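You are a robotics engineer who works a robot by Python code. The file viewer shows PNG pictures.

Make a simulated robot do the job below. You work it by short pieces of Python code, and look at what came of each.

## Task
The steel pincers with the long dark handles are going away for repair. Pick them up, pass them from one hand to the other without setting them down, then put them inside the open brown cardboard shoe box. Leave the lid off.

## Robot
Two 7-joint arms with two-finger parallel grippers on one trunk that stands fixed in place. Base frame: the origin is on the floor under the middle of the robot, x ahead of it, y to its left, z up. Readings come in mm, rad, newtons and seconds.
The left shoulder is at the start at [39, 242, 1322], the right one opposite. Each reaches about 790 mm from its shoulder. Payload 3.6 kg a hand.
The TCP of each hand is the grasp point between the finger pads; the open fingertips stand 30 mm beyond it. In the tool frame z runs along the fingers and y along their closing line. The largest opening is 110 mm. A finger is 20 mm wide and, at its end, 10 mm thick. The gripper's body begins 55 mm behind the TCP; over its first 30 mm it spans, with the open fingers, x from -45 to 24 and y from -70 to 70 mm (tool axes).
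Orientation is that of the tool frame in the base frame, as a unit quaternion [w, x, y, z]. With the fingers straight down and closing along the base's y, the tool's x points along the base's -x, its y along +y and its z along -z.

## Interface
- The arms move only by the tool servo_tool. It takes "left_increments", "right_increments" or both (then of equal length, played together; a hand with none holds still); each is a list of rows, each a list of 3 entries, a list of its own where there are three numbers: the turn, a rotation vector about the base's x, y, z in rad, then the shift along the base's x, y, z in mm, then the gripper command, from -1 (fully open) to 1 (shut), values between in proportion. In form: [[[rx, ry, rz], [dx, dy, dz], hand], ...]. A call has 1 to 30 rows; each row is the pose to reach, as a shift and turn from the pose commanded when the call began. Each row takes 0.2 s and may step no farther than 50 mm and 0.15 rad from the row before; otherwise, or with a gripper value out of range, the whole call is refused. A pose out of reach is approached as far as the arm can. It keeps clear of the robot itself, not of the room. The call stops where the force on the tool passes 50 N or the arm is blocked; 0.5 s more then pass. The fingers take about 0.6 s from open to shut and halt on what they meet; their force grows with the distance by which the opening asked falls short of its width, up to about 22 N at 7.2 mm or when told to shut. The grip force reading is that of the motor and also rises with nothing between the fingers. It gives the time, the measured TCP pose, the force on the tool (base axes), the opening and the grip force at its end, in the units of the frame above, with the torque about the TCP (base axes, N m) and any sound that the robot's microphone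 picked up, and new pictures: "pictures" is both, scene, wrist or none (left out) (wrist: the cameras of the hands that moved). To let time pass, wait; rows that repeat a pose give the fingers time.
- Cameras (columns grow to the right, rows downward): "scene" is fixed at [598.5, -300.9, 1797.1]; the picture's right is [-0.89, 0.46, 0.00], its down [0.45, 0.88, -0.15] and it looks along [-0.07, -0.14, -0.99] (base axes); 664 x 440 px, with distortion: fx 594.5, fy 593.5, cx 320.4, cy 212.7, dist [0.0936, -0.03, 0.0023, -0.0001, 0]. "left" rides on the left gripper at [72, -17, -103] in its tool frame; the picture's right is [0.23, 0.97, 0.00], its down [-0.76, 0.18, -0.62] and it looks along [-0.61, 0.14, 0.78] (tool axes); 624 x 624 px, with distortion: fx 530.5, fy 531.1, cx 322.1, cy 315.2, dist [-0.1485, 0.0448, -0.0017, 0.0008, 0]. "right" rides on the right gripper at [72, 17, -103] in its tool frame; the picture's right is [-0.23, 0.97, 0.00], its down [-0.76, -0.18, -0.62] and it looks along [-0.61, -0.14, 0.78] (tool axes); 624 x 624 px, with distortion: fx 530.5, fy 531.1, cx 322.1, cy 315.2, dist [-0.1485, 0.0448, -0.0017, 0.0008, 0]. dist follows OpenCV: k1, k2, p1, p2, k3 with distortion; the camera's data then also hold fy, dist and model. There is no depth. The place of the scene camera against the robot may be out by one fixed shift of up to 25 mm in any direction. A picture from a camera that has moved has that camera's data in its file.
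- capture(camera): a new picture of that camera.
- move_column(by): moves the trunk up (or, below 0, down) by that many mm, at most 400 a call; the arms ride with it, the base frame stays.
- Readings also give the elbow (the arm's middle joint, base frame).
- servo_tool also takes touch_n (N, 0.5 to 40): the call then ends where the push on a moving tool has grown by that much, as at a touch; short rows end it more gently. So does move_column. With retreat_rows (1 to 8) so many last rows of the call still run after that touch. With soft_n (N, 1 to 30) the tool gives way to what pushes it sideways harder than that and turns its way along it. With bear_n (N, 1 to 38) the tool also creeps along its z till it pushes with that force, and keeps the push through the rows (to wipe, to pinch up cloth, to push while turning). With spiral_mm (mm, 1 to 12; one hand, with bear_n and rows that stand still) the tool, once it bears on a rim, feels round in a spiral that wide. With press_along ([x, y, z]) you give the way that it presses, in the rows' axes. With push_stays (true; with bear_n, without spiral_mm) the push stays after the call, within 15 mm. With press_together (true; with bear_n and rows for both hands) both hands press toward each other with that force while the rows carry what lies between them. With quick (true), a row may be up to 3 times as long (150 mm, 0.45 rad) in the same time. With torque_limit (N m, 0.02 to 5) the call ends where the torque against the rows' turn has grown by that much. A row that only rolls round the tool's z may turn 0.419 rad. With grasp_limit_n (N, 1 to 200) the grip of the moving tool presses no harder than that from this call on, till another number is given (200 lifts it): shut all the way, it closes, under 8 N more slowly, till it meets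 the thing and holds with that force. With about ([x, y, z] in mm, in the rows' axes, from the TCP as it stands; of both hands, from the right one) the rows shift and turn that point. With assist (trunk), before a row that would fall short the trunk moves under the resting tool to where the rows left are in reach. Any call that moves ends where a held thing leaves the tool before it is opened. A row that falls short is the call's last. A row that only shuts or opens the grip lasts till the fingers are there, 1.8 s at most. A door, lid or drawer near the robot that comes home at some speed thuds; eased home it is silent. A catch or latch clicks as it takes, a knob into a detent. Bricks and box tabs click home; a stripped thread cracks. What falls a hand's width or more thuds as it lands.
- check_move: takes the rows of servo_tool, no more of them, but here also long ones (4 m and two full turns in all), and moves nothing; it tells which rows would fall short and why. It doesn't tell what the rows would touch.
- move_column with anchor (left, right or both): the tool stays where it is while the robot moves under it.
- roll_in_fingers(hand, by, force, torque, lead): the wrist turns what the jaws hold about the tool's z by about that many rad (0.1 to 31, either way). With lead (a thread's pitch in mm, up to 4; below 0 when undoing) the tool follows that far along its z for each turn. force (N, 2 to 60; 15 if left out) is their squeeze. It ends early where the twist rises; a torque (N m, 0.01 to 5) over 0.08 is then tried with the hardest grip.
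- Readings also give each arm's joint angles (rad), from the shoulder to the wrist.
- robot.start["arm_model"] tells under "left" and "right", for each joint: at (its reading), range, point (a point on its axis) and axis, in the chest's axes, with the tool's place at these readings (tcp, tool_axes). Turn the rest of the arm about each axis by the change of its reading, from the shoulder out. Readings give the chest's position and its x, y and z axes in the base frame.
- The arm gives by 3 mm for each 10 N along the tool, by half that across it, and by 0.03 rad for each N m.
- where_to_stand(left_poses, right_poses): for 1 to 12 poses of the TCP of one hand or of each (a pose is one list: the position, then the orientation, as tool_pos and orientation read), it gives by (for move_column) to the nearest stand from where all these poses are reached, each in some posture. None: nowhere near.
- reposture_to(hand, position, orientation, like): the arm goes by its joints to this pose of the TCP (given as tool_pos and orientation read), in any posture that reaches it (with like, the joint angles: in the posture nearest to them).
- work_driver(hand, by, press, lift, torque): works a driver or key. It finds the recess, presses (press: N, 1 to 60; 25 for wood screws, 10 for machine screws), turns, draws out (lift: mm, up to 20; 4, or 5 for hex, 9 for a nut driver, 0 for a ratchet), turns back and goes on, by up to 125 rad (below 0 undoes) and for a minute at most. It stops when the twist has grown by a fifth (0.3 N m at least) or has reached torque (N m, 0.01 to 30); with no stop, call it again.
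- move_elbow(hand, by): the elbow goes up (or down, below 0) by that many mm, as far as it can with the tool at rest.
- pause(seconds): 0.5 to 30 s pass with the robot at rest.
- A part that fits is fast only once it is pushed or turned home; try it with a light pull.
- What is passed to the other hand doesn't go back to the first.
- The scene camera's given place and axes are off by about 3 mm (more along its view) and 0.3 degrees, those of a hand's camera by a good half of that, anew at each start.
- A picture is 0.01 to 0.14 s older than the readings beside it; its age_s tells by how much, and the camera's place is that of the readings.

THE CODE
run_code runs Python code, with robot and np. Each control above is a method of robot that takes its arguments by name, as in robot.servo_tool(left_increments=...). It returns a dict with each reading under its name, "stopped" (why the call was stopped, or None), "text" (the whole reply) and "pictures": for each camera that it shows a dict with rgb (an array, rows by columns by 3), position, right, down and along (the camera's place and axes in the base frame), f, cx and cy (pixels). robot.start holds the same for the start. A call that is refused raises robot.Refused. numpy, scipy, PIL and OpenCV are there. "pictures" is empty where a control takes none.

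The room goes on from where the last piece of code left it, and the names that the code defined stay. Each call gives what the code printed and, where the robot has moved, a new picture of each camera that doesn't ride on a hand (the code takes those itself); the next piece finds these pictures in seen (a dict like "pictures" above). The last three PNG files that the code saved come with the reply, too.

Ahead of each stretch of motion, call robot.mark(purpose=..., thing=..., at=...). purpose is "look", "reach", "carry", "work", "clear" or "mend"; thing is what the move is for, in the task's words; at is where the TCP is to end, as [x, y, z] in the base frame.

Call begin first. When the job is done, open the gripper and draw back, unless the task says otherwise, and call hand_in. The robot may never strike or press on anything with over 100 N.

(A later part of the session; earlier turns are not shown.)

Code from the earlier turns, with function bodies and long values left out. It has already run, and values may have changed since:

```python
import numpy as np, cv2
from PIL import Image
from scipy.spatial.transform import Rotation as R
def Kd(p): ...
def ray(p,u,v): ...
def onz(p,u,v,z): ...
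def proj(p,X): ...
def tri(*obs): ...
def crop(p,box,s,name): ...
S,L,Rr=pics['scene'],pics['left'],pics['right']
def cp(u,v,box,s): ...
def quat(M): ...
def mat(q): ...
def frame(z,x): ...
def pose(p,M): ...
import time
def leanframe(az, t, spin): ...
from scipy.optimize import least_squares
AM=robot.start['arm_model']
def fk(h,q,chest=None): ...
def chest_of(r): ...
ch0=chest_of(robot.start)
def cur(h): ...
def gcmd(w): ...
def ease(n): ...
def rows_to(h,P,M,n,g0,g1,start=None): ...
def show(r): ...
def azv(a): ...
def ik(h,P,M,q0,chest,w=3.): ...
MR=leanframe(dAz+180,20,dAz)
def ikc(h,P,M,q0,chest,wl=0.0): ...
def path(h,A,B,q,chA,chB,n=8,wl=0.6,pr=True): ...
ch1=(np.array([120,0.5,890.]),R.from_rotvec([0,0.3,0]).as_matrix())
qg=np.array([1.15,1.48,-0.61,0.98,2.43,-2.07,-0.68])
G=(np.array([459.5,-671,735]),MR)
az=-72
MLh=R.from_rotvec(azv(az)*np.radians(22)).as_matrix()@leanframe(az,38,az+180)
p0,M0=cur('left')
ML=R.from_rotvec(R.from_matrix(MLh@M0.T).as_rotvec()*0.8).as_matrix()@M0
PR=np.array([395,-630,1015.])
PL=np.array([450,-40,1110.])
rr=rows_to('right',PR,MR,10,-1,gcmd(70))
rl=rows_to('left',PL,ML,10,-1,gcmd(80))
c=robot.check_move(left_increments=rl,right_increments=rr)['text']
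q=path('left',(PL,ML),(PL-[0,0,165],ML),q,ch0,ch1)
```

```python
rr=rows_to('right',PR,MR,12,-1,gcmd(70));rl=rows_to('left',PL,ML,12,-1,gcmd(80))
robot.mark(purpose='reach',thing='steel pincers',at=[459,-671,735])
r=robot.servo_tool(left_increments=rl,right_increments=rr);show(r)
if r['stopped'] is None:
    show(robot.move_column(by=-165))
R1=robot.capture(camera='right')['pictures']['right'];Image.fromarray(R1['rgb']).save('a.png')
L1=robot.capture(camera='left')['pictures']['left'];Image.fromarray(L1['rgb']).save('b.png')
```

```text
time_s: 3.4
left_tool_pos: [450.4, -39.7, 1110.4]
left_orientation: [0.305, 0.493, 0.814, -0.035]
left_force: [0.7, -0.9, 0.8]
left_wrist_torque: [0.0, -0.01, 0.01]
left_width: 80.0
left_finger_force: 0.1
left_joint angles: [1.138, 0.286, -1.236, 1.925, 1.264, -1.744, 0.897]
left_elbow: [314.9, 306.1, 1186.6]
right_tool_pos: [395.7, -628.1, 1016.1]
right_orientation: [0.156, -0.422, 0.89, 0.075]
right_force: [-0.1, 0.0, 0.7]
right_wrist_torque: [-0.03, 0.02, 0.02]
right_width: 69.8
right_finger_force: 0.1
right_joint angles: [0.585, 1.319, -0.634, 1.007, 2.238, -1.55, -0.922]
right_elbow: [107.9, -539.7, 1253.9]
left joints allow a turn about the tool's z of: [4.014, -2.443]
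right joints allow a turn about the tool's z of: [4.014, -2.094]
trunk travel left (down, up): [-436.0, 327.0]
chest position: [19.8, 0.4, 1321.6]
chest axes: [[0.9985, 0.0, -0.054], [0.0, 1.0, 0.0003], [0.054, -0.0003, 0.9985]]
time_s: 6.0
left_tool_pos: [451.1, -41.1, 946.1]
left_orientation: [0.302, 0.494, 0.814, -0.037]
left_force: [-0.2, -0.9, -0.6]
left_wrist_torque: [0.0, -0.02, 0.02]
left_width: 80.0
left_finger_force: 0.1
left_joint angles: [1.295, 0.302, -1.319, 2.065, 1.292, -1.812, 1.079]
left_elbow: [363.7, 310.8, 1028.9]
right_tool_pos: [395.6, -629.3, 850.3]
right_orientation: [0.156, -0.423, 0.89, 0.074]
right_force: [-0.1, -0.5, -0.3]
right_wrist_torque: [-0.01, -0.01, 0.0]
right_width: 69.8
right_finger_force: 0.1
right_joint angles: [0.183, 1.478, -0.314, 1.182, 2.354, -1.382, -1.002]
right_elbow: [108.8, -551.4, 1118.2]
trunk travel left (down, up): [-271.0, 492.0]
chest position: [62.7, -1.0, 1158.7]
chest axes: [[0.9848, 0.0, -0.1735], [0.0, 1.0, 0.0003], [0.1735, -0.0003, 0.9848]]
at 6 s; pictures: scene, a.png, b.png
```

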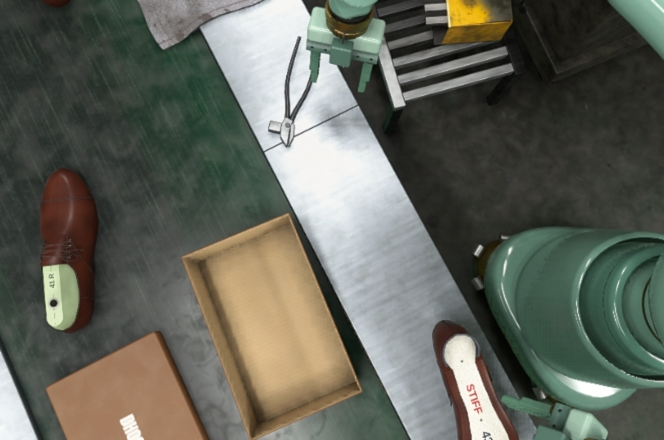

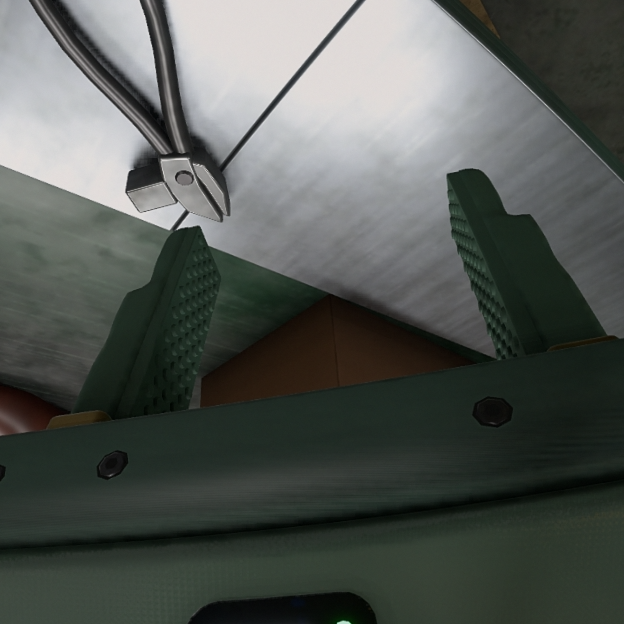

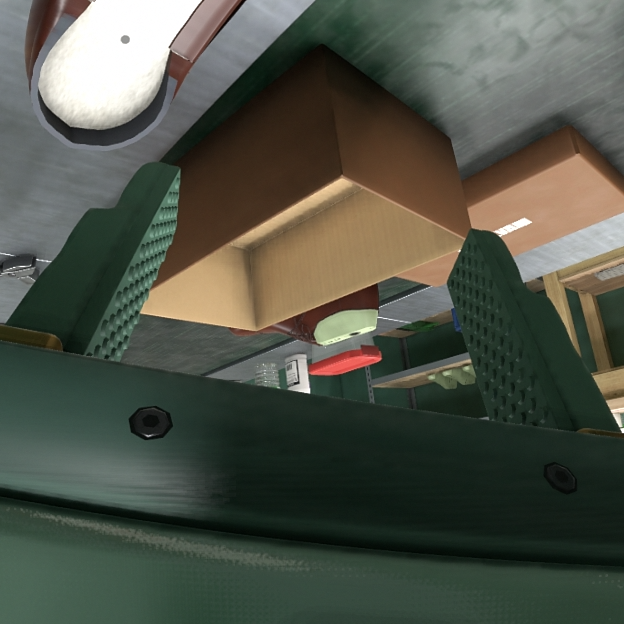

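```python
S1=seen['scene']
r=robot.move_column(by=-271,anchor='both');show(r)
R2=robot.capture(camera='right')['pictures']['right']
L2=robot.capture(camera='left')['pictures']['left']
crop(R2,(20,0,280,260),4,'a.png')
crop(L2,(120,20,500,350),3,'b.png')
```

```text
time_s: 9.8
left_tool_pos: [451.3, -40.9, 945.8]
left_orientation: [0.303, 0.494, 0.814, -0.036]
left_force: [0.9, -0.6, 0.5]
left_wrist_torque: [-0.02, 0.02, -0.03]
left_width: 80.0
left_finger_force: 0.0
left_joint angles: [2.206, 0.195, -1.107, 2.185, 2.138, -2.14, 1.607]
left_elbow: [477.6, 276.9, 1004.9]
left hand out of reach, approached as far as the arm can: row 1
right_tool_pos: [396.0, -629.1, 850.1]
right_orientation: [0.157, -0.422, 0.89, 0.074]
right_force: [0.3, -0.4, 0.0]
right_wrist_torque: [0.01, -0.02, 0.02]
right_width: 69.8
right_finger_force: 0.2
right_joint angles: [1.038, 2.1, -0.878, 1.482, 2.861, -1.616, -0.958]
right_elbow: [110.9, -522.3, 1061.0]
trunk travel left (down, up): [-58.0, 705.0]
chest position: [155.6, -0.6, 945.0]
chest axes: [[0.9005, 0.0001, -0.4348], [0.0, 1.0, 0.0002], [0.4348, -0.0002, 0.9005]]
at 10 s; pictures: scene, a.png, b.png
```

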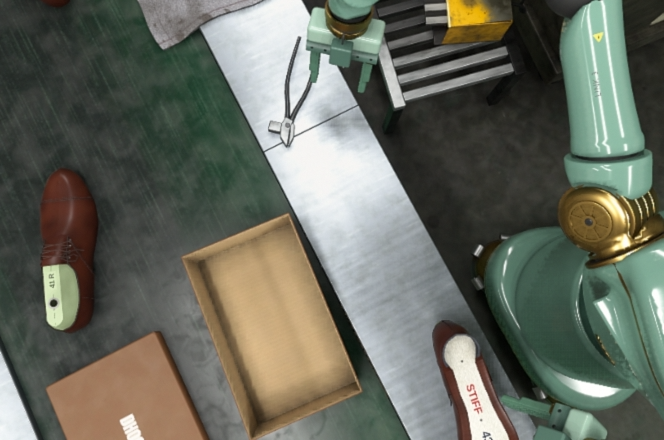

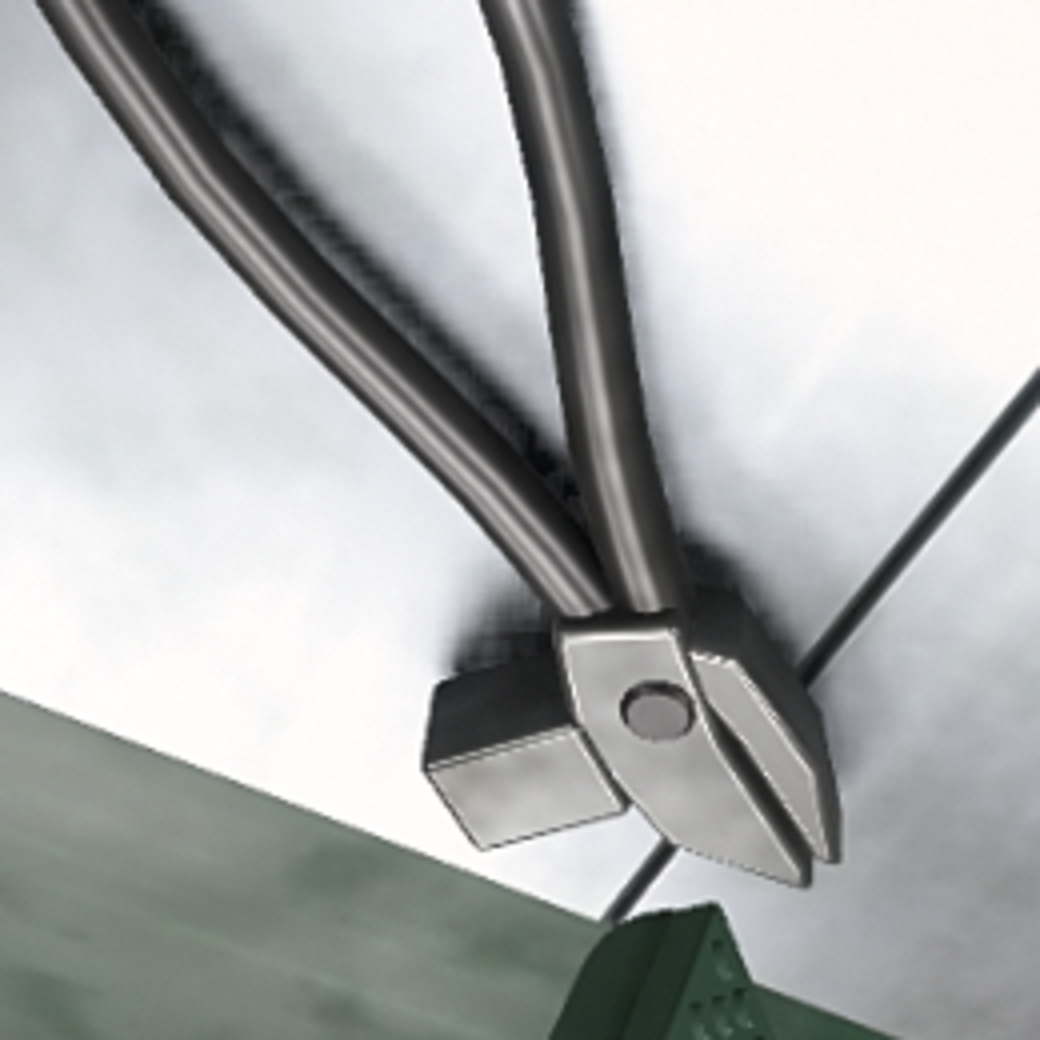

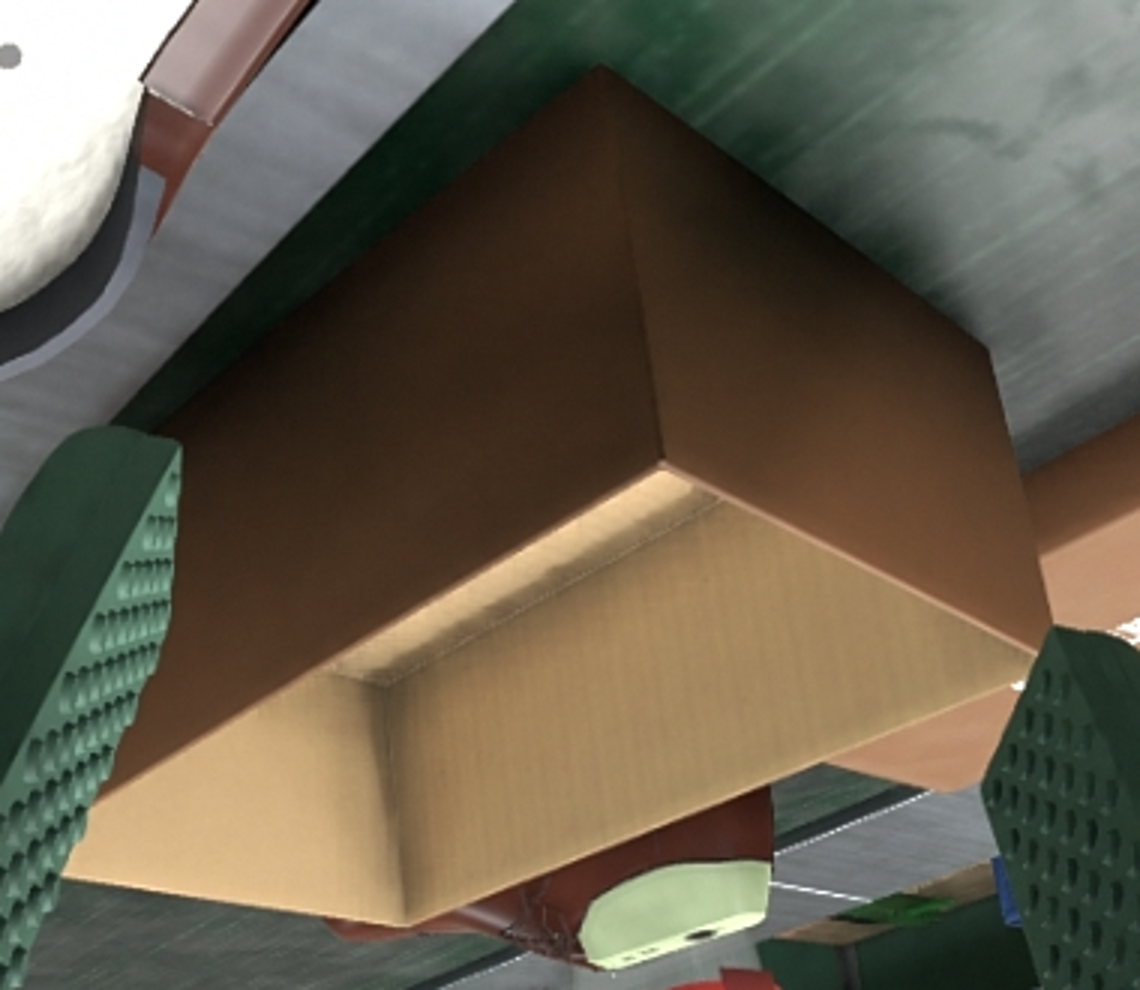

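```python
bS=(240,20);bB=(160,190);bR=(20,0);bL=(120,20);bR0=(0,220)
obs={
 'rivet':[('S',cp(333,737,bS,7)),(R2,cp(657,717,bR,4))],
 'ham_a':[('S',cp(200,768,bS,7)),(R2,cp(482,850,bR,4))],
 'ham_b':[('S',cp(213,705,bS,7)),(R2,cp(424,768,bR,4))],
 'tip':[('S',cp(330,882,bS,7)),(R2,cp(808,886,bR,4))],
 'seam_n':[('S',cp(829,596,bS,7)),(Rr,cp(311,122,bR0,4))],
 'seam_f':[('S',cp(168,923,bS,7)),(Rr,cp(641,687,bR0,4)),(R2,cp(612,921,bR,4))],
 'rim_nl':[('S',cp(807,803,bB,4)),(L2,cp(662,460,bL,3))],
 'rim_fr':[('S',cp(87,271,bB,4)),(L2,cp(408,925,bL,3))],
 'floor_fr':[('S',cp(152,291,bB,4)),(L2,cp(388,686,bL,3))],
 'base_nl':[(L,cp(590,289,(0,230),4)),(L2,cp(601,64,bL,3))],
 'base_nr':[(Rr,(277.5,374.5)),(R1,(331,294))],
 'rivetL':[(R2,cp(657,717,bR,4)),('S',cp(333,737,bS,7))],
}
del obs['rivetL']
def solve(off):
    Sx=dict(S);Sx['position']=S['position']+off
    out={};res=[]
    for k,o in obs.items():
        oo=[((Sx if isinstance(p,str) else p),*uv) for p,uv in o]
        X,_=tri(*oo);out[k]=X
        for p,u,v in oo:
            o_,r_=ray(p,u,v);res+=list((np.eye(3)-np.outer(r_,r_))@(X-o_))
    return out,np.array(res),Sx
out,res,_=solve(np.zeros(3));print(np.abs(res).max());[print(k,v) for k,v in out.items()]
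def ff(off):
    out,res,_=solve(off)
    return np.r_[res,0.05*off,0.5*(out['rim_nl'][:2]-out['base_nl'][:2])]
s=least_squares(ff,np.zeros(3));print('off',s.x)
out,res,Sx=solve(s.x);print(np.abs(res).max());[print(k,v) for k,v in out.items()]
S2=seen['scene']
crop(S1,(290,0,400,110),8,'a.png')
t,M=cur('right')
print(proj(S,[t+M@[x,y,30] for y in (35,45,-35,-45) for x in (-10,10)]))
print(proj(Sx,[t+M@[x,y,30] for y in (35,45,-35,-45) for x in (-10,10)]))
print(proj(R2,[t+M@[x,y,30] for y in (35,-35) for x in (-10,10)]))
```

```text
2.43876071608827
rivet [ 499.7  -627.22  718.17]
ham_a [ 535.32 -636.06  717.39]
ham_b [ 524.22 -649.29  718.31]
tip [ 518.79 -593.27  715.77]
seam_n [ 360.65 -605.74  701.61]
seam_f [ 560.8  -606.94  697.95]
rim_nl [ 598.56 -155.47  805.3 ]
rim_fr [ 764.57 -479.35  805.34]
floor_fr [ 761.23 -476.35  696.25]
base_nl [ 594.33 -156.07  695.63]
base_nr [ 571.11 -466.97  689.61]
off [ -3.53  -3.03 -14.45]
1.049071438271054
rivet [ 498.17 -626.64  718.94]
ham_a [ 533.27 -635.43  718.45]
ham_b [ 522.31 -648.52  719.3 ]
tip [ 517.02 -593.03  716.75]
seam_n [ 360.3  -604.76  702.57]
seam_f [ 558.79 -606.33  699.37]
rim_nl [ 597.15 -158.29  804.39]
rim_fr [ 760.49 -478.16  806.21]
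floor_fr [ 757.37 -475.41  697.55]
base_nl [ 594.33 -156.07  695.63]
base_nr [ 571.11 -466.97  689.61]
[[355.6   93.43]
 [357.57  84.56]
 [361.36  94.6 ]
 [363.27  85.71]
 [315.4   85.24]
 [317.72  76.45]
 [309.67  84.06]
 [312.04  75.29]]
[[355.08  92.86]
 [357.08  83.85]
 [360.92  94.04]
 [362.87  85.02]
 [314.29  84.54]
 [316.65  75.63]
 [308.47  83.34]
 [310.88  74.44]]
[[451.29 236.82]
 [444.78 174.24]
 [223.75 281.72]
 [200.7  226.28]]
at 10 s; pictures: a.png
```

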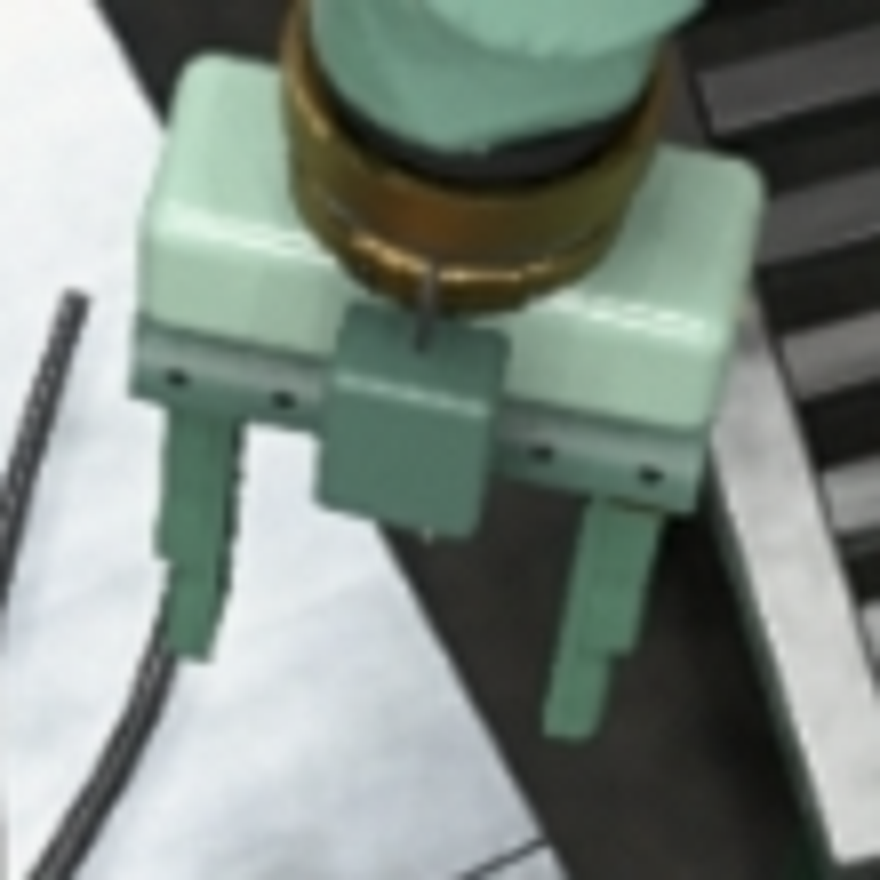

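```python
def rect(p,c,d,z,ur=(-20,250),vr=(-60,60),s=5):
    d=np.array(d);n=np.cross([0,0,1],d)
    U,V=np.meshgrid(np.arange(ur[0],ur[1],1/s),np.arange(vr[1],vr[0],-1/s))
    X=np.array([c[0],c[1],z])+U[...,None]*d+V[...,None]*n
    uv=proj(p,X.reshape(-1,3)).reshape(*U.shape,2).astype(np.float32)
    im=cv2.remap(p['rgb'],uv[...,0],uv[...,1],cv2.INTER_CUBIC)
    im=np.ascontiguousarray(im)
    for u in range(0,ur[1],20):
        x=int((u-ur[0])*s);cv2.line(im,(x,0),(x,im.shape[0]),(255,0,0),1);cv2.putText(im,str(u),(x+2,12),0,.45,(255,0,0),1)
    for v in range(-40,41,20):
        y=int((vr[1]-v)*s);cv2.line(im,(0,y),(im.shape[1],y),(0,0,255),1);cv2.putText(im,str(v),(2,y-2),0,.45,(0,0,255),1)
    return im
hA=onz(Sx,*cp(417,118,bS,7),705);hB=onz(Sx,*cp(526,143,bS,7),705)
riv=out['rivet'];d=(hA+hB)/2-riv;d[2]=0;d/=np.linalg.norm(d);print(d,np.degrees(np.arctan2(d[1],d[0])))
T0=riv-38*d;print(T0)
Image.fromarray(np.vstack([rect(Sx,T0,d,708),rect(R2,T0,d,708)])).save('a.png')
Image.fromarray(rect(R2,T0,d,717.5,ur=(-20,90),vr=(-45,45),s=9)).save('b.png')
```

```text
[-0.63 -0.78  0.  ] -128.82059953595103
[ 521.99 -597.03  718.94]
at 10 s; pictures: a.png, b.png
```

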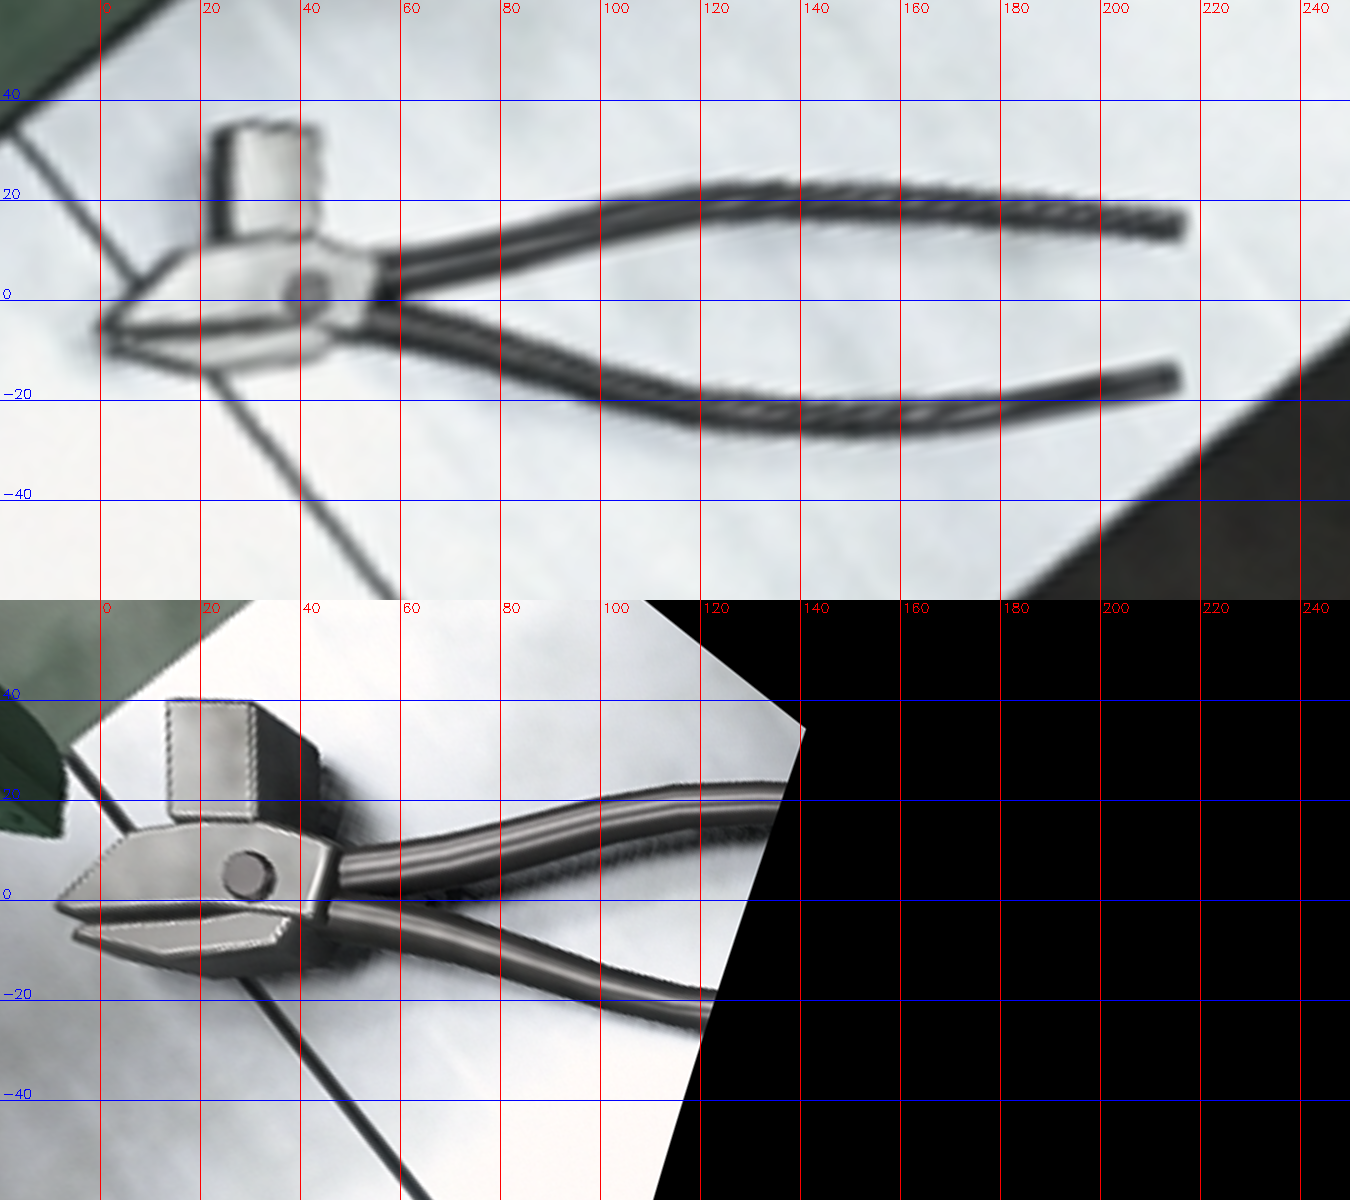

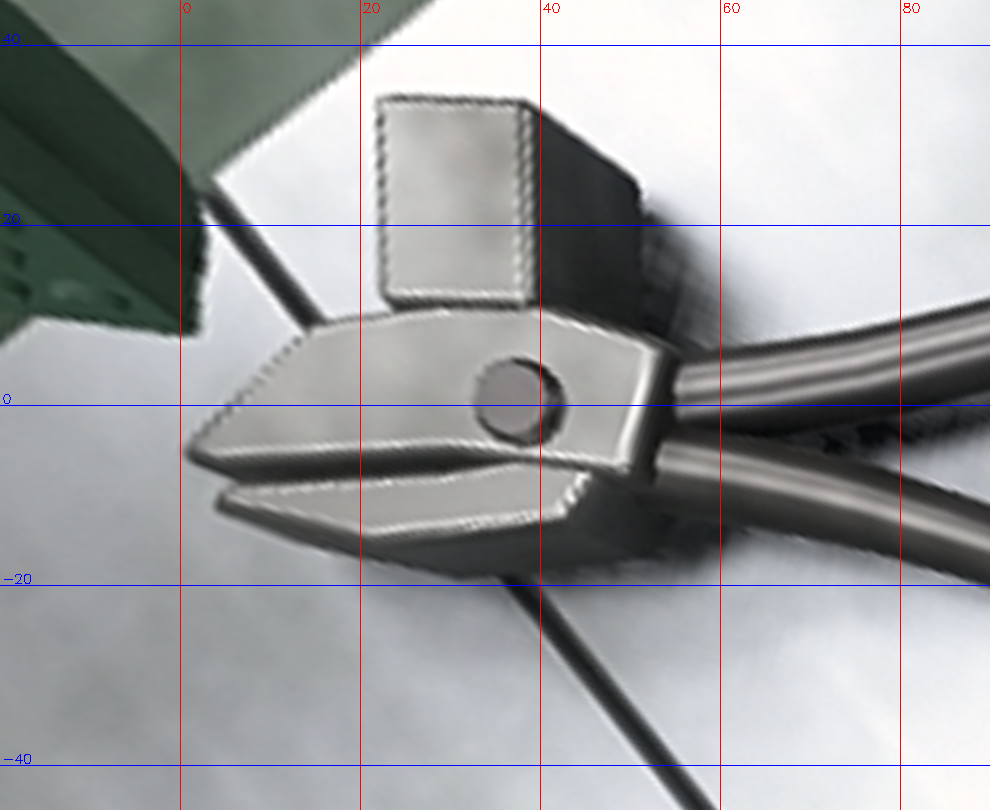

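```python
from scipy.optimize import minimize
print([onz(Sx,*cp(u,v,bB,4),805) for u,v in [(87,271),(515,94),(807,803),(364,1000)]])
BO=np.array([596.5,-157.5,0]);ba=np.radians(-4.5);BX=np.array([np.cos(ba),np.sin(ba),0]);BY=np.array([np.sin(ba),-np.cos(ba),0])
BW,BL,RIM,FLOOR=189.,308.,806.,698.
def boxsd(X):
    a=(X-BO)@BX;b=(X-BO)@BY;z=X[:,2]
    def sd(lo,hi):
        q=np.stack([np.maximum(lo[0]-a,a-hi[0]),np.maximum(lo[1]-b,b-hi[1]),z-RIM],1)
        return np.linalg.norm(np.maximum(q,0),axis=1)+np.minimum(q.max(1),0)
    return np.min([sd((0,0),(3,BL)),sd((0,0),(BW,3)),sd((BW-3,0),(BW,BL)),sd((0,BL-3),(BW,BL))],0)
def edges(lo,hi,st=4):
    P=[];c=[lo,hi]
    for ax in range(3):
        n=int(abs(hi[ax]-lo[ax])/st)+2;o=[i for i in range(3) if i!=ax]
        for i in (0,1):
            for j in (0,1):
                p=np.zeros((n,3));p[:,ax]=np.linspace(lo[ax],hi[ax],n);p[:,o[0]]=c[i][o[0]];p[:,o[1]]=c[j][o[1]];P.append(p)
    return np.vstack(P)
def grip_pts(w,hand='left',st=4):
    s=-1 if hand=='left' else 1
    P=[edges((-24,-66,-110),(24,66,-55),st),edges((-47,-17,-95),(-24,17,-55),st),edges((50,s*17-22,-130),(95,s*17+22,-88),st),edges((-38,-38,-190),(38,38,-110),st)]
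    for g in (1,-1):
        P+=[edges((-10,g*w/2,8),(10,g*(w/2+10),30),st),edges((-11,g*w/2,-55),(11,g*(w/2+16),8),st)]
    return np.vstack(P)
# pincers' own frame: u from the jaws to the handle ends, v to the hammer, w up
PP=np.array([[0,-6,0],[15,10,0],[22,34,0],[39,34,0],[20,-15,0],[45,-12,0],[80,13,0],[80,-15,0],[130,23,0],[140,-26,0],[216,18,0],[216,-19,0]],float)
PPt=np.vstack([PP+[0,0,8],PP+np.c_[np.zeros((12,2)),[-8]*6+[-4]*6]])
def pinM(az,slope,roll):
    return (R.from_euler('z',az,degrees=True)*R.from_euler('y',slope,degrees=True)*R.from_euler('x',roll,degrees=True)).as_matrix()
def leftgrip(lean,depth,u=31,v=9.5):
    z=np.array([np.sin(np.radians(lean)),0,-np.cos(np.radians(lean))])
    M=frame(z,[-1,0,0]);return np.array([u,v,0])-z*(30-depth),M
GP=grip_pts(62)
def layout(x,depth):
    Mp=pinM(x[3],x[4],x[5]);o=x[:3]-Mp@[31,9.5,0]
    t,M=leftgrip(x[6],depth);return o,Mp,o+Mp@t,Mp@M
def plan(sh,depth=11,reach=594,clear=8,rollmax=15,lean=(15,50)):
    def cons(x):
        o,Mp,t,M=layout(x,depth)
        X=PPt@Mp.T+o;a=(X-BO)@BX;b=(X-BO)@BY
        sd=boxsd(GP@M.T+t)
        return np.r_[reach-np.linalg.norm(t-190*M[:,2]-sh),a-15,BW-15-a,b-15,BL-15-b,X[:,2]-FLOOR,-np.log(np.exp(-2*(sd-sd.min())).sum())/2*0+sd.min()-clear]
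    best=None
    for a0 in (-60,-75,-90):
        s=minimize(lambda x:x[2],[650,-215,790,a0,20,10,35],method='SLSQP',constraints={'type':'ineq','fun':cons},bounds=[(600,750),(-300,-170),(700,850),(-110,-30),(0,40),(-rollmax,rollmax),lean],options={'maxiter':200})
        if cons(s.x).min()>-.5 and (best is None or s.fun<best.fun): best=s
    return best.x
for sh in ([173,242,937],[205,242,877]):
    for rm in (0,15):
        x=plan(np.array(sh,float),rollmax=rm);o,Mp,t,M=layout(x,11);print(sh,rm,x,t,M[:,2])
```

```text
[array([ 761.03, -478.12,  805.  ]), array([ 572.71, -463.55,  805.  ]), array([ 597.4 , -158.11,  805.  ]), array([ 783.88, -172.89,  805.  ])]
[173, 242, 937] 0 [ 660.81 -229.4   757.33  -61.62   17.46    0.     42.73] [ 656.95 -222.26  774.51] [ 0.2  -0.38 -0.9 ]
[173, 242, 937] 15 [ 660.81 -229.4   757.33  -61.62   17.46   -0.     42.73] [ 656.95 -222.26  774.51] [ 0.2  -0.38 -0.9 ]
[205, 242, 877] 0 [ 657.72 -223.59  750.53  -61.16   10.88    0.     28.25] [ 654.98 -218.62  768.67] [ 0.14 -0.26 -0.95]
[205, 242, 877] 15 [ 657.7  -223.81  750.52  -60.6    15.25    0.     32.6 ] [ 654.92 -218.87  768.66] [ 0.15 -0.26 -0.95]
at 10 s; pictures: none, as the robot has not moved
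```

```python
def grip_pts(w,hand='left',st=4):
    s=-1 if hand=='left' else 1
    P=[edges((-24,-70,-85),(24,70,-55),st),edges((-28,-66,-110),(28,66,-72),st),edges((-47,-17,-95),(-24,17,-55),st),edges((55,s*17-22,-135),(100,s*17+22,-90),st),edges((24,s*17-22,-135),(60,s*17+22,-108),st),edges((-38,-38,-190),(38,38,-110),st)]
    for g in (1,-1):
        P+=[edges((-10,g*w/2,8),(10,g*(w/2+10),30),st),edges((-11,g*w/2,-55),(11,g*(w/2+16),8),st)]
    return np.vstack(P)
GP=grip_pts(60,st=3)
from scipy.optimize import differential_evolution
def consf(x,sh,depth,reach,clear):
    o,Mp,t,M=layout(x,depth)
    X=PPt@Mp.T+o;a=(X-BO)@BX;b=(X-BO)@BY
    G=GP@M.T+t;sd=boxsd(G)
    return np.r_[reach-np.linalg.norm(t-190*M[:,2]-sh),a-15,BW-15-a,b-15,BL-15-b,X[:,2]-FLOOR,sd.min()-clear,G[:,2].min()-FLOOR]
def plan2(sh,depth=10,reach=592,clear=7,rollmax=25,lean=(10,45),seeds=None):
    best=None;sh=np.array(sh,float)
    for s0 in seeds or [[690,-225,720,-94,5,15,28],[695,-220,730,-94,8,20,20],[685,-235,730,-85,8,10,35],[660,-225,757,-62,15,0,35]]:
        f=lambda x:consf(x,sh,depth,reach,clear)
        s=minimize(lambda x:x[2],s0,method='SLSQP',constraints={'type':'ineq','fun':f},bounds=[(600,750),(-300,-170),(700,850),(-110,-30),(0,40),(-rollmax,rollmax),lean],options={'maxiter':150})
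        if f(s.x).min()>-.7 and (best is None or s.fun<best.fun): best=s
    return None if best is None else best.x
for sh in ([173,242,937],[205,242,877]):
    for cl in (5,8):
        x=plan2(sh,clear=cl,rollmax=35)
        if x is not None:
            o,Mp,t,M=layout(x,10);print(sh,cl,x,t,M[:,2])
```

```text
[173, 242, 937] 5 [ 652.94 -209.11  751.13  -93.05   13.19    6.47   36.85] [ 651.57 -200.97  769.35] [ 0.07 -0.41 -0.91]
[173, 242, 937] 8 [ 660.48 -229.5   756.84  -61.52   17.3    -0.     43.01] [ 656.34 -221.87  774.86] [ 0.21 -0.38 -0.9 ]
[205, 242, 877] 5 [ 654.16 -220.27  745.71  -59.82   12.98    0.04   29.18] [ 651.34 -215.45  764.92] [ 0.14 -0.24 -0.96]
[205, 242, 877] 8 [ 657.25 -223.9   749.91  -60.47   14.91    0.     32.68] [ 654.24 -218.59  768.95] [ 0.15 -0.27 -0.95]
at 10 s; pictures: none, as the robot has not moved
```

```python
GP=grip_pts(58,st=5)
def best_at(zh,sh,clear=6,depth=10,rollmax=30,seed=0):
    sh=np.array(sh,float)
    slope=np.degrees(np.arcsin((zh-702)/185))
    def f(y):
        x=np.r_[y[0],y[1],zh,y[2],slope,y[3],y[4]]
        c=consf(x,sh,depth,0,clear)
        return -c[0]+20*max(0,-c[-2])+20*max(0,-c[-1])+20*max(0,-c[1:97].min())
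    s=differential_evolution(f,[(640,720),(-270,-190),(-105,-60),(-rollmax,rollmax),(10,50)],seed=seed,maxiter=40,popsize=12,polish=False)
    return s.fun,np.r_[s.x[:2],zh,s.x[2],slope,s.x[3:]]
t0=time.time()
for zh in (716,728,740):
    for sh in ([205,242,877],):
        f,x=best_at(zh,sh);o,Mp,t,M=layout(x,10);print(zh,round(f,1),x,t,M[:,2],consf(x,np.array(sh),10,0,0)[[0,-2,-1]],round(time.time()-t0))
```

```text
716 608.9 [ 683.55 -245.07  716.    -89.81    4.34    6.87   28.13] [ 681.42 -237.    734.17] [ 0.11 -0.4  -0.91] [-608.92    6.11    0.26] 3
728 592.4 [ 717.3  -228.36  728.    -83.53    8.08   25.16   26.41] [ 709.   -222.73  745.3 ] [ 0.42 -0.28 -0.87] [-592.39    6.02    2.21] 8
740 583.2 [ 707.13 -250.69  740.    -83.26   11.85   23.27   41.24] [ 700.05 -241.39  756.23] [ 0.35 -0.46 -0.81] [-583.25    6.15   14.42] 13
at 10 s; pictures: none, as the robot has not moved
```

```python
nv=np.cross([0,0,1],d);dAz=np.degrees(np.arctan2(d[1],d[0]))
MR=leanframe(dAz+180,20,dAz)
tipc=np.array([T0[0],T0[1],0])+76*d-1.3*nv;tipc[2]=700+1.5+10*np.sin(np.radians(20))
PG=tipc-30*MR[:,2];print(PG)
PRE=PG-50*MR[:,2]
p0,M0=cur('right')
def bez(h,ctrl,P,M,n,g0,g1):
    p0,M0=cur(h);rv=R.from_matrix(M@M0.T).as_rotvec();rows=[]
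    for s in ease(n):
        p=(1-s)**2*p0+2*s*(1-s)*np.array(ctrl)+s*s*np.array(P)
        rows.append([(rv*s).tolist(),(p-p0).tolist(),float(g0+(g1-g0)*s)])
    return rows
rr=bez('right',PG-95*MR[:,2],PRE,MR,5,gcmd(70),gcmd(56))
c=robot.check_move(right_increments=rr+[[rr[-1][0],(PG-p0).tolist(),rr[-1][2]]])['text'];print(c)
if c.startswith('every row'):
    robot.mark(purpose='reach',thing='steel pincers',at=PG.tolist())
    show(robot.servo_tool(right_increments=rr))
    R3=robot.capture(camera='right')['pictures']['right'];Image.fromarray(R3['rgb']).resize((1248,1248),Image.BICUBIC).save('a.png')
    Image.fromarray(np.vstack([rect(R3,T0,d,717.5,ur=(-20,130),vr=(-45,45),s=7),rect(R3,T0,d,707,ur=(-20,130),vr=(-45,45),s=7)])).save('b.png')
```

```text
[ 466.9  -663.43  733.11]
every row is in reach
time_s: 12.0
left_tool_pos: [451.1, -39.3, 944.2]
left_orientation: [0.303, 0.494, 0.814, -0.036]
left_force: [-0.2, -1.3, 0.3]
left_wrist_torque: [0.02, 0.05, 0.03]
left_width: 80.0
left_finger_force: 0.0
left_joint angles: [2.204, 0.195, -1.108, 2.185, 2.136, -2.14, 1.607]
left_elbow: [476.6, 274.8, 1005.8]
right_tool_pos: [455.0, -677.6, 779.1]
right_orientation: [0.159, -0.423, 0.889, 0.077]
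right_force: [-0.7, -0.6, -0.3]
right_wrist_torque: [0.02, 0.01, 0.02]
right_width: 56.4
right_finger_force: 0.1
right_joint angles: [0.983, 1.691, -0.641, 1.087, 2.625, -1.796, -0.906]
right_elbow: [183.5, -551.7, 969.6]
right joints allow a turn about the tool's z of: [4.014, -2.094]
trunk travel left (down, up): [-58.0, 705.0]
chest position: [155.9, -0.6, 944.8]
chest axes: [[0.9003, 0.0001, -0.4352], [0.0, 1.0, 0.0002], [0.4352, -0.0002, 0.9003]]
at 12 s; pictures: scene, a.png, b.png
```

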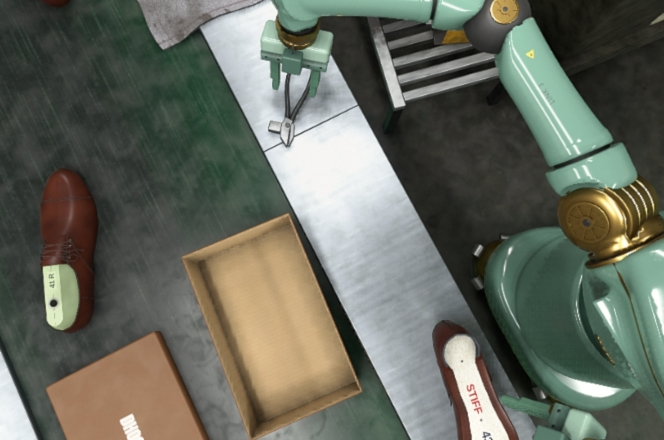

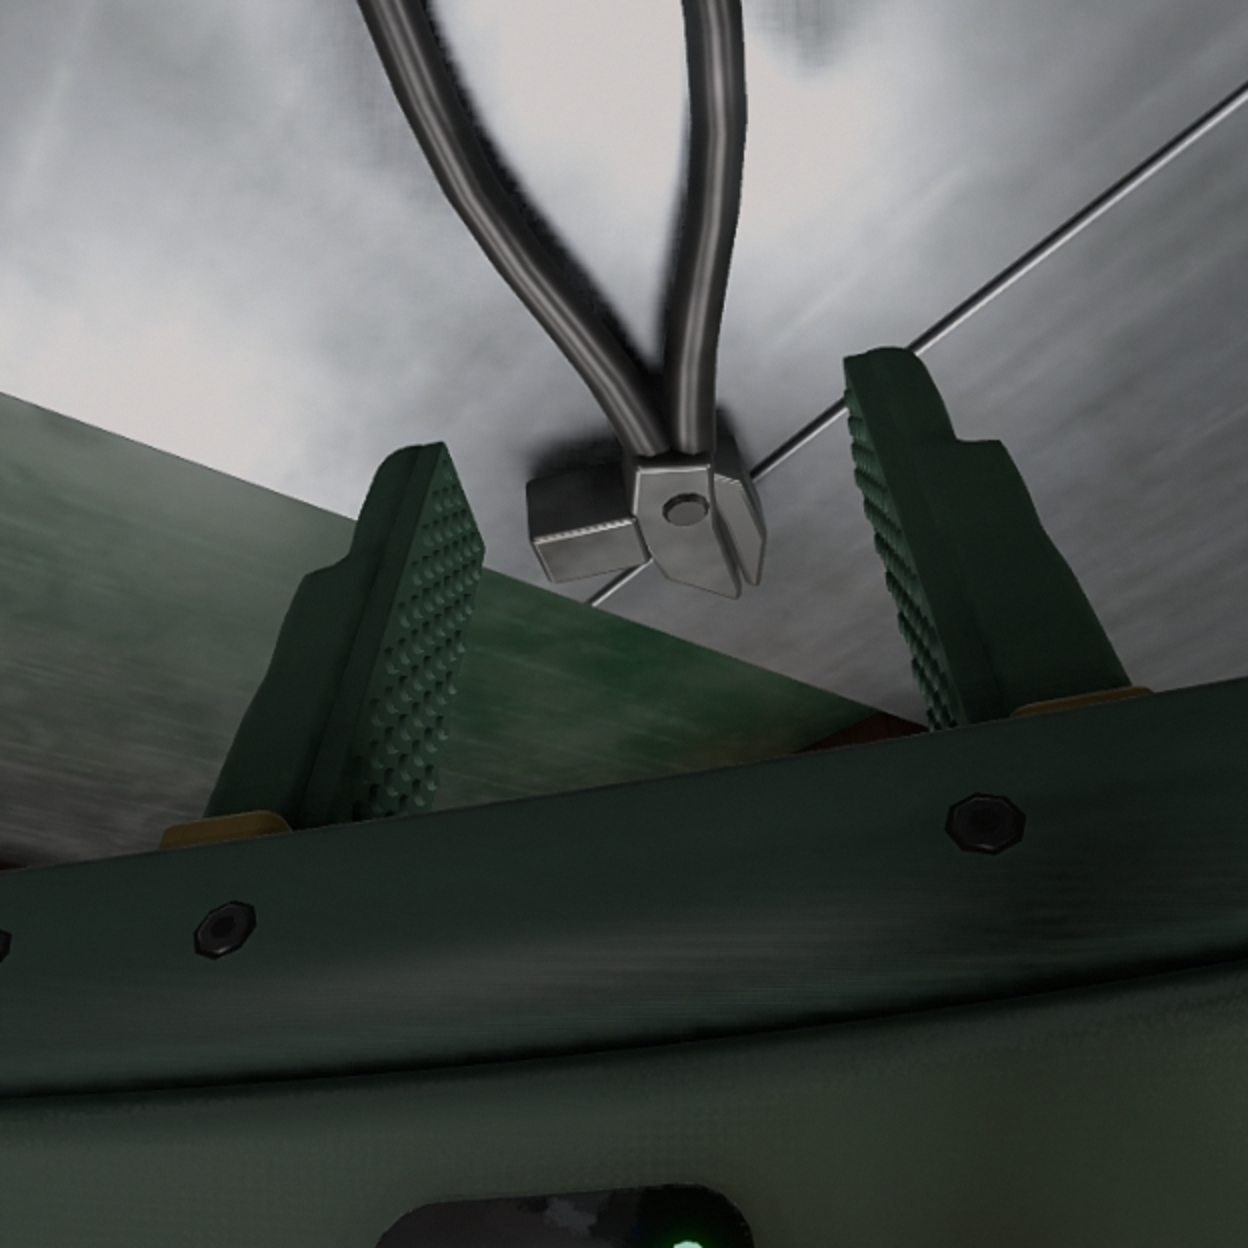

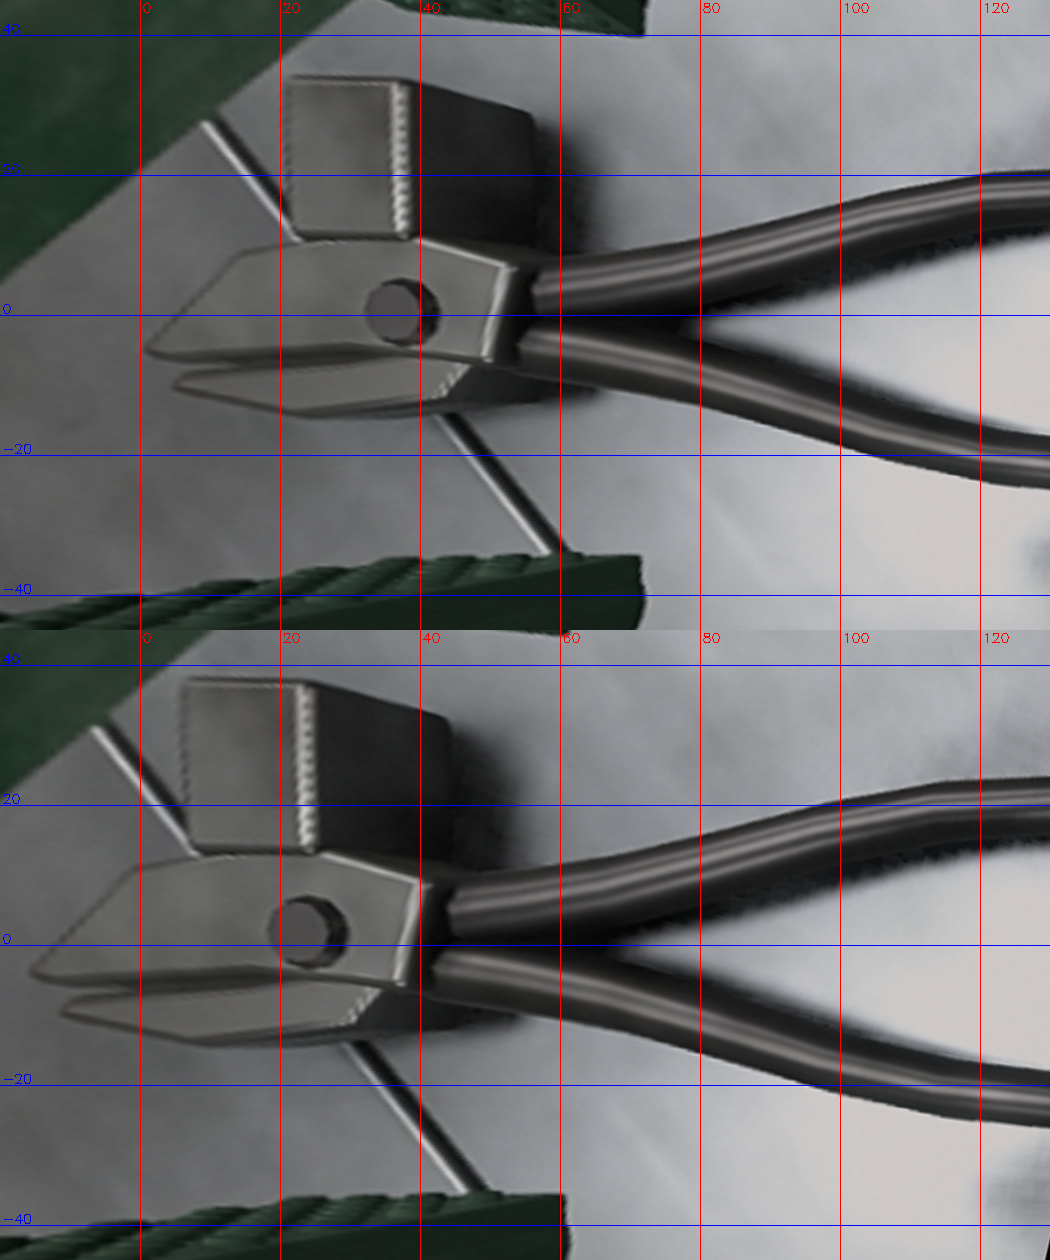

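```python
tipc=np.array([T0[0],T0[1],0])+76*d-0.8*nv;tipc[2]=702.5+10*np.sin(np.radians(20))
PG=tipc-30*MR[:,2]
rr=rows_to('right',PG,MR,4,gcmd(56),gcmd(44))
robot.mark(purpose='reach',thing='steel pincers',at=PG.tolist())
r=robot.servo_tool(right_increments=rr,touch_n=5);show(r)
print(PG)
if r['stopped'] is None:
    r=robot.servo_tool(right_increments=[[[0,0,0],[0,0,0],1.0]]*2);show(r)
R4=robot.capture(camera='right')['pictures']['right'];Image.fromarray(R4['rgb']).resize((1248,1248),Image.BICUBIC).save('a.png')
```

```text
time_s: 14.8
left_tool_pos: [451.1, -39.3, 944.1]
left_orientation: [0.303, 0.494, 0.814, -0.036]
left_force: [1.0, 0.2, 0.7]
left_wrist_torque: [0.01, 0.03, 0.0]
left_width: 80.0
left_finger_force: 0.0
left_joint angles: [2.204, 0.195, -1.108, 2.185, 2.136, -2.14, 1.607]
left_elbow: [476.6, 274.8, 1005.8]
right_tool_pos: [466.3, -664.2, 736.2]
right_orientation: [0.155, -0.427, 0.888, 0.074]
right_force: [0.3, -0.6, -0.2]
right_wrist_torque: [-0.05, 0.0, -0.03]
right_width: 43.6
right_finger_force: 0.0
right_joint angles: [0.955, 1.667, -0.728, 1.152, 2.569, -1.614, -0.974]
right_elbow: [190.6, -553.2, 958.2]
right joints allow a turn about the tool's z of: [4.189, -2.094]
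trunk travel left (down, up): [-58.0, 705.0]
chest position: [155.9, -0.7, 944.8]
chest axes: [[0.9003, 0.0001, -0.4353], [0.0, 1.0, 0.0003], [0.4353, -0.0002, 0.9003]]
[ 467.29 -663.74  734.11]
time_s: 15.6
left_tool_pos: [451.2, -39.4, 944.0]
left_orientation: [0.303, 0.494, 0.814, -0.036]
left_force: [-0.3, 0.1, -0.4]
left_mean force: [0.14, -0.23, -0.07]
left_wrist_torque: [0.05, 0.0, 0.0]
left_width: 80.0
left_finger_force: 0.0
left_joint angles: [2.204, 0.195, -1.108, 2.185, 2.136, -2.14, 1.607]
left_elbow: [476.6, 274.8, 1005.8]
right_tool_pos: [466.4, -664.2, 736.7]
right_orientation: [0.155, -0.427, 0.888, 0.075]
right_force: [1.3, -0.4, -0.1]
right_mean force: [0.38, -0.1, 0.18]
right_wrist_torque: [-0.01, -0.03, -0.02]
right_width: 33.6
right_finger_force: 22.4
right_joint angles: [0.955, 1.669, -0.726, 1.152, 2.569, -1.616, -0.97]
right_elbow: [190.6, -553.2, 958.2]
right joints allow a turn about the tool's z of: [4.189, -2.094]
trunk travel left (down, up): [-58.0, 705.0]
chest position: [156.0, -0.8, 944.8]
chest axes: [[0.9002, 0.0002, -0.4354], [0.0, 1.0, 0.0004], [0.4354, -0.0003, 0.9002]]
at 16 s; pictures: scene, a.png
```

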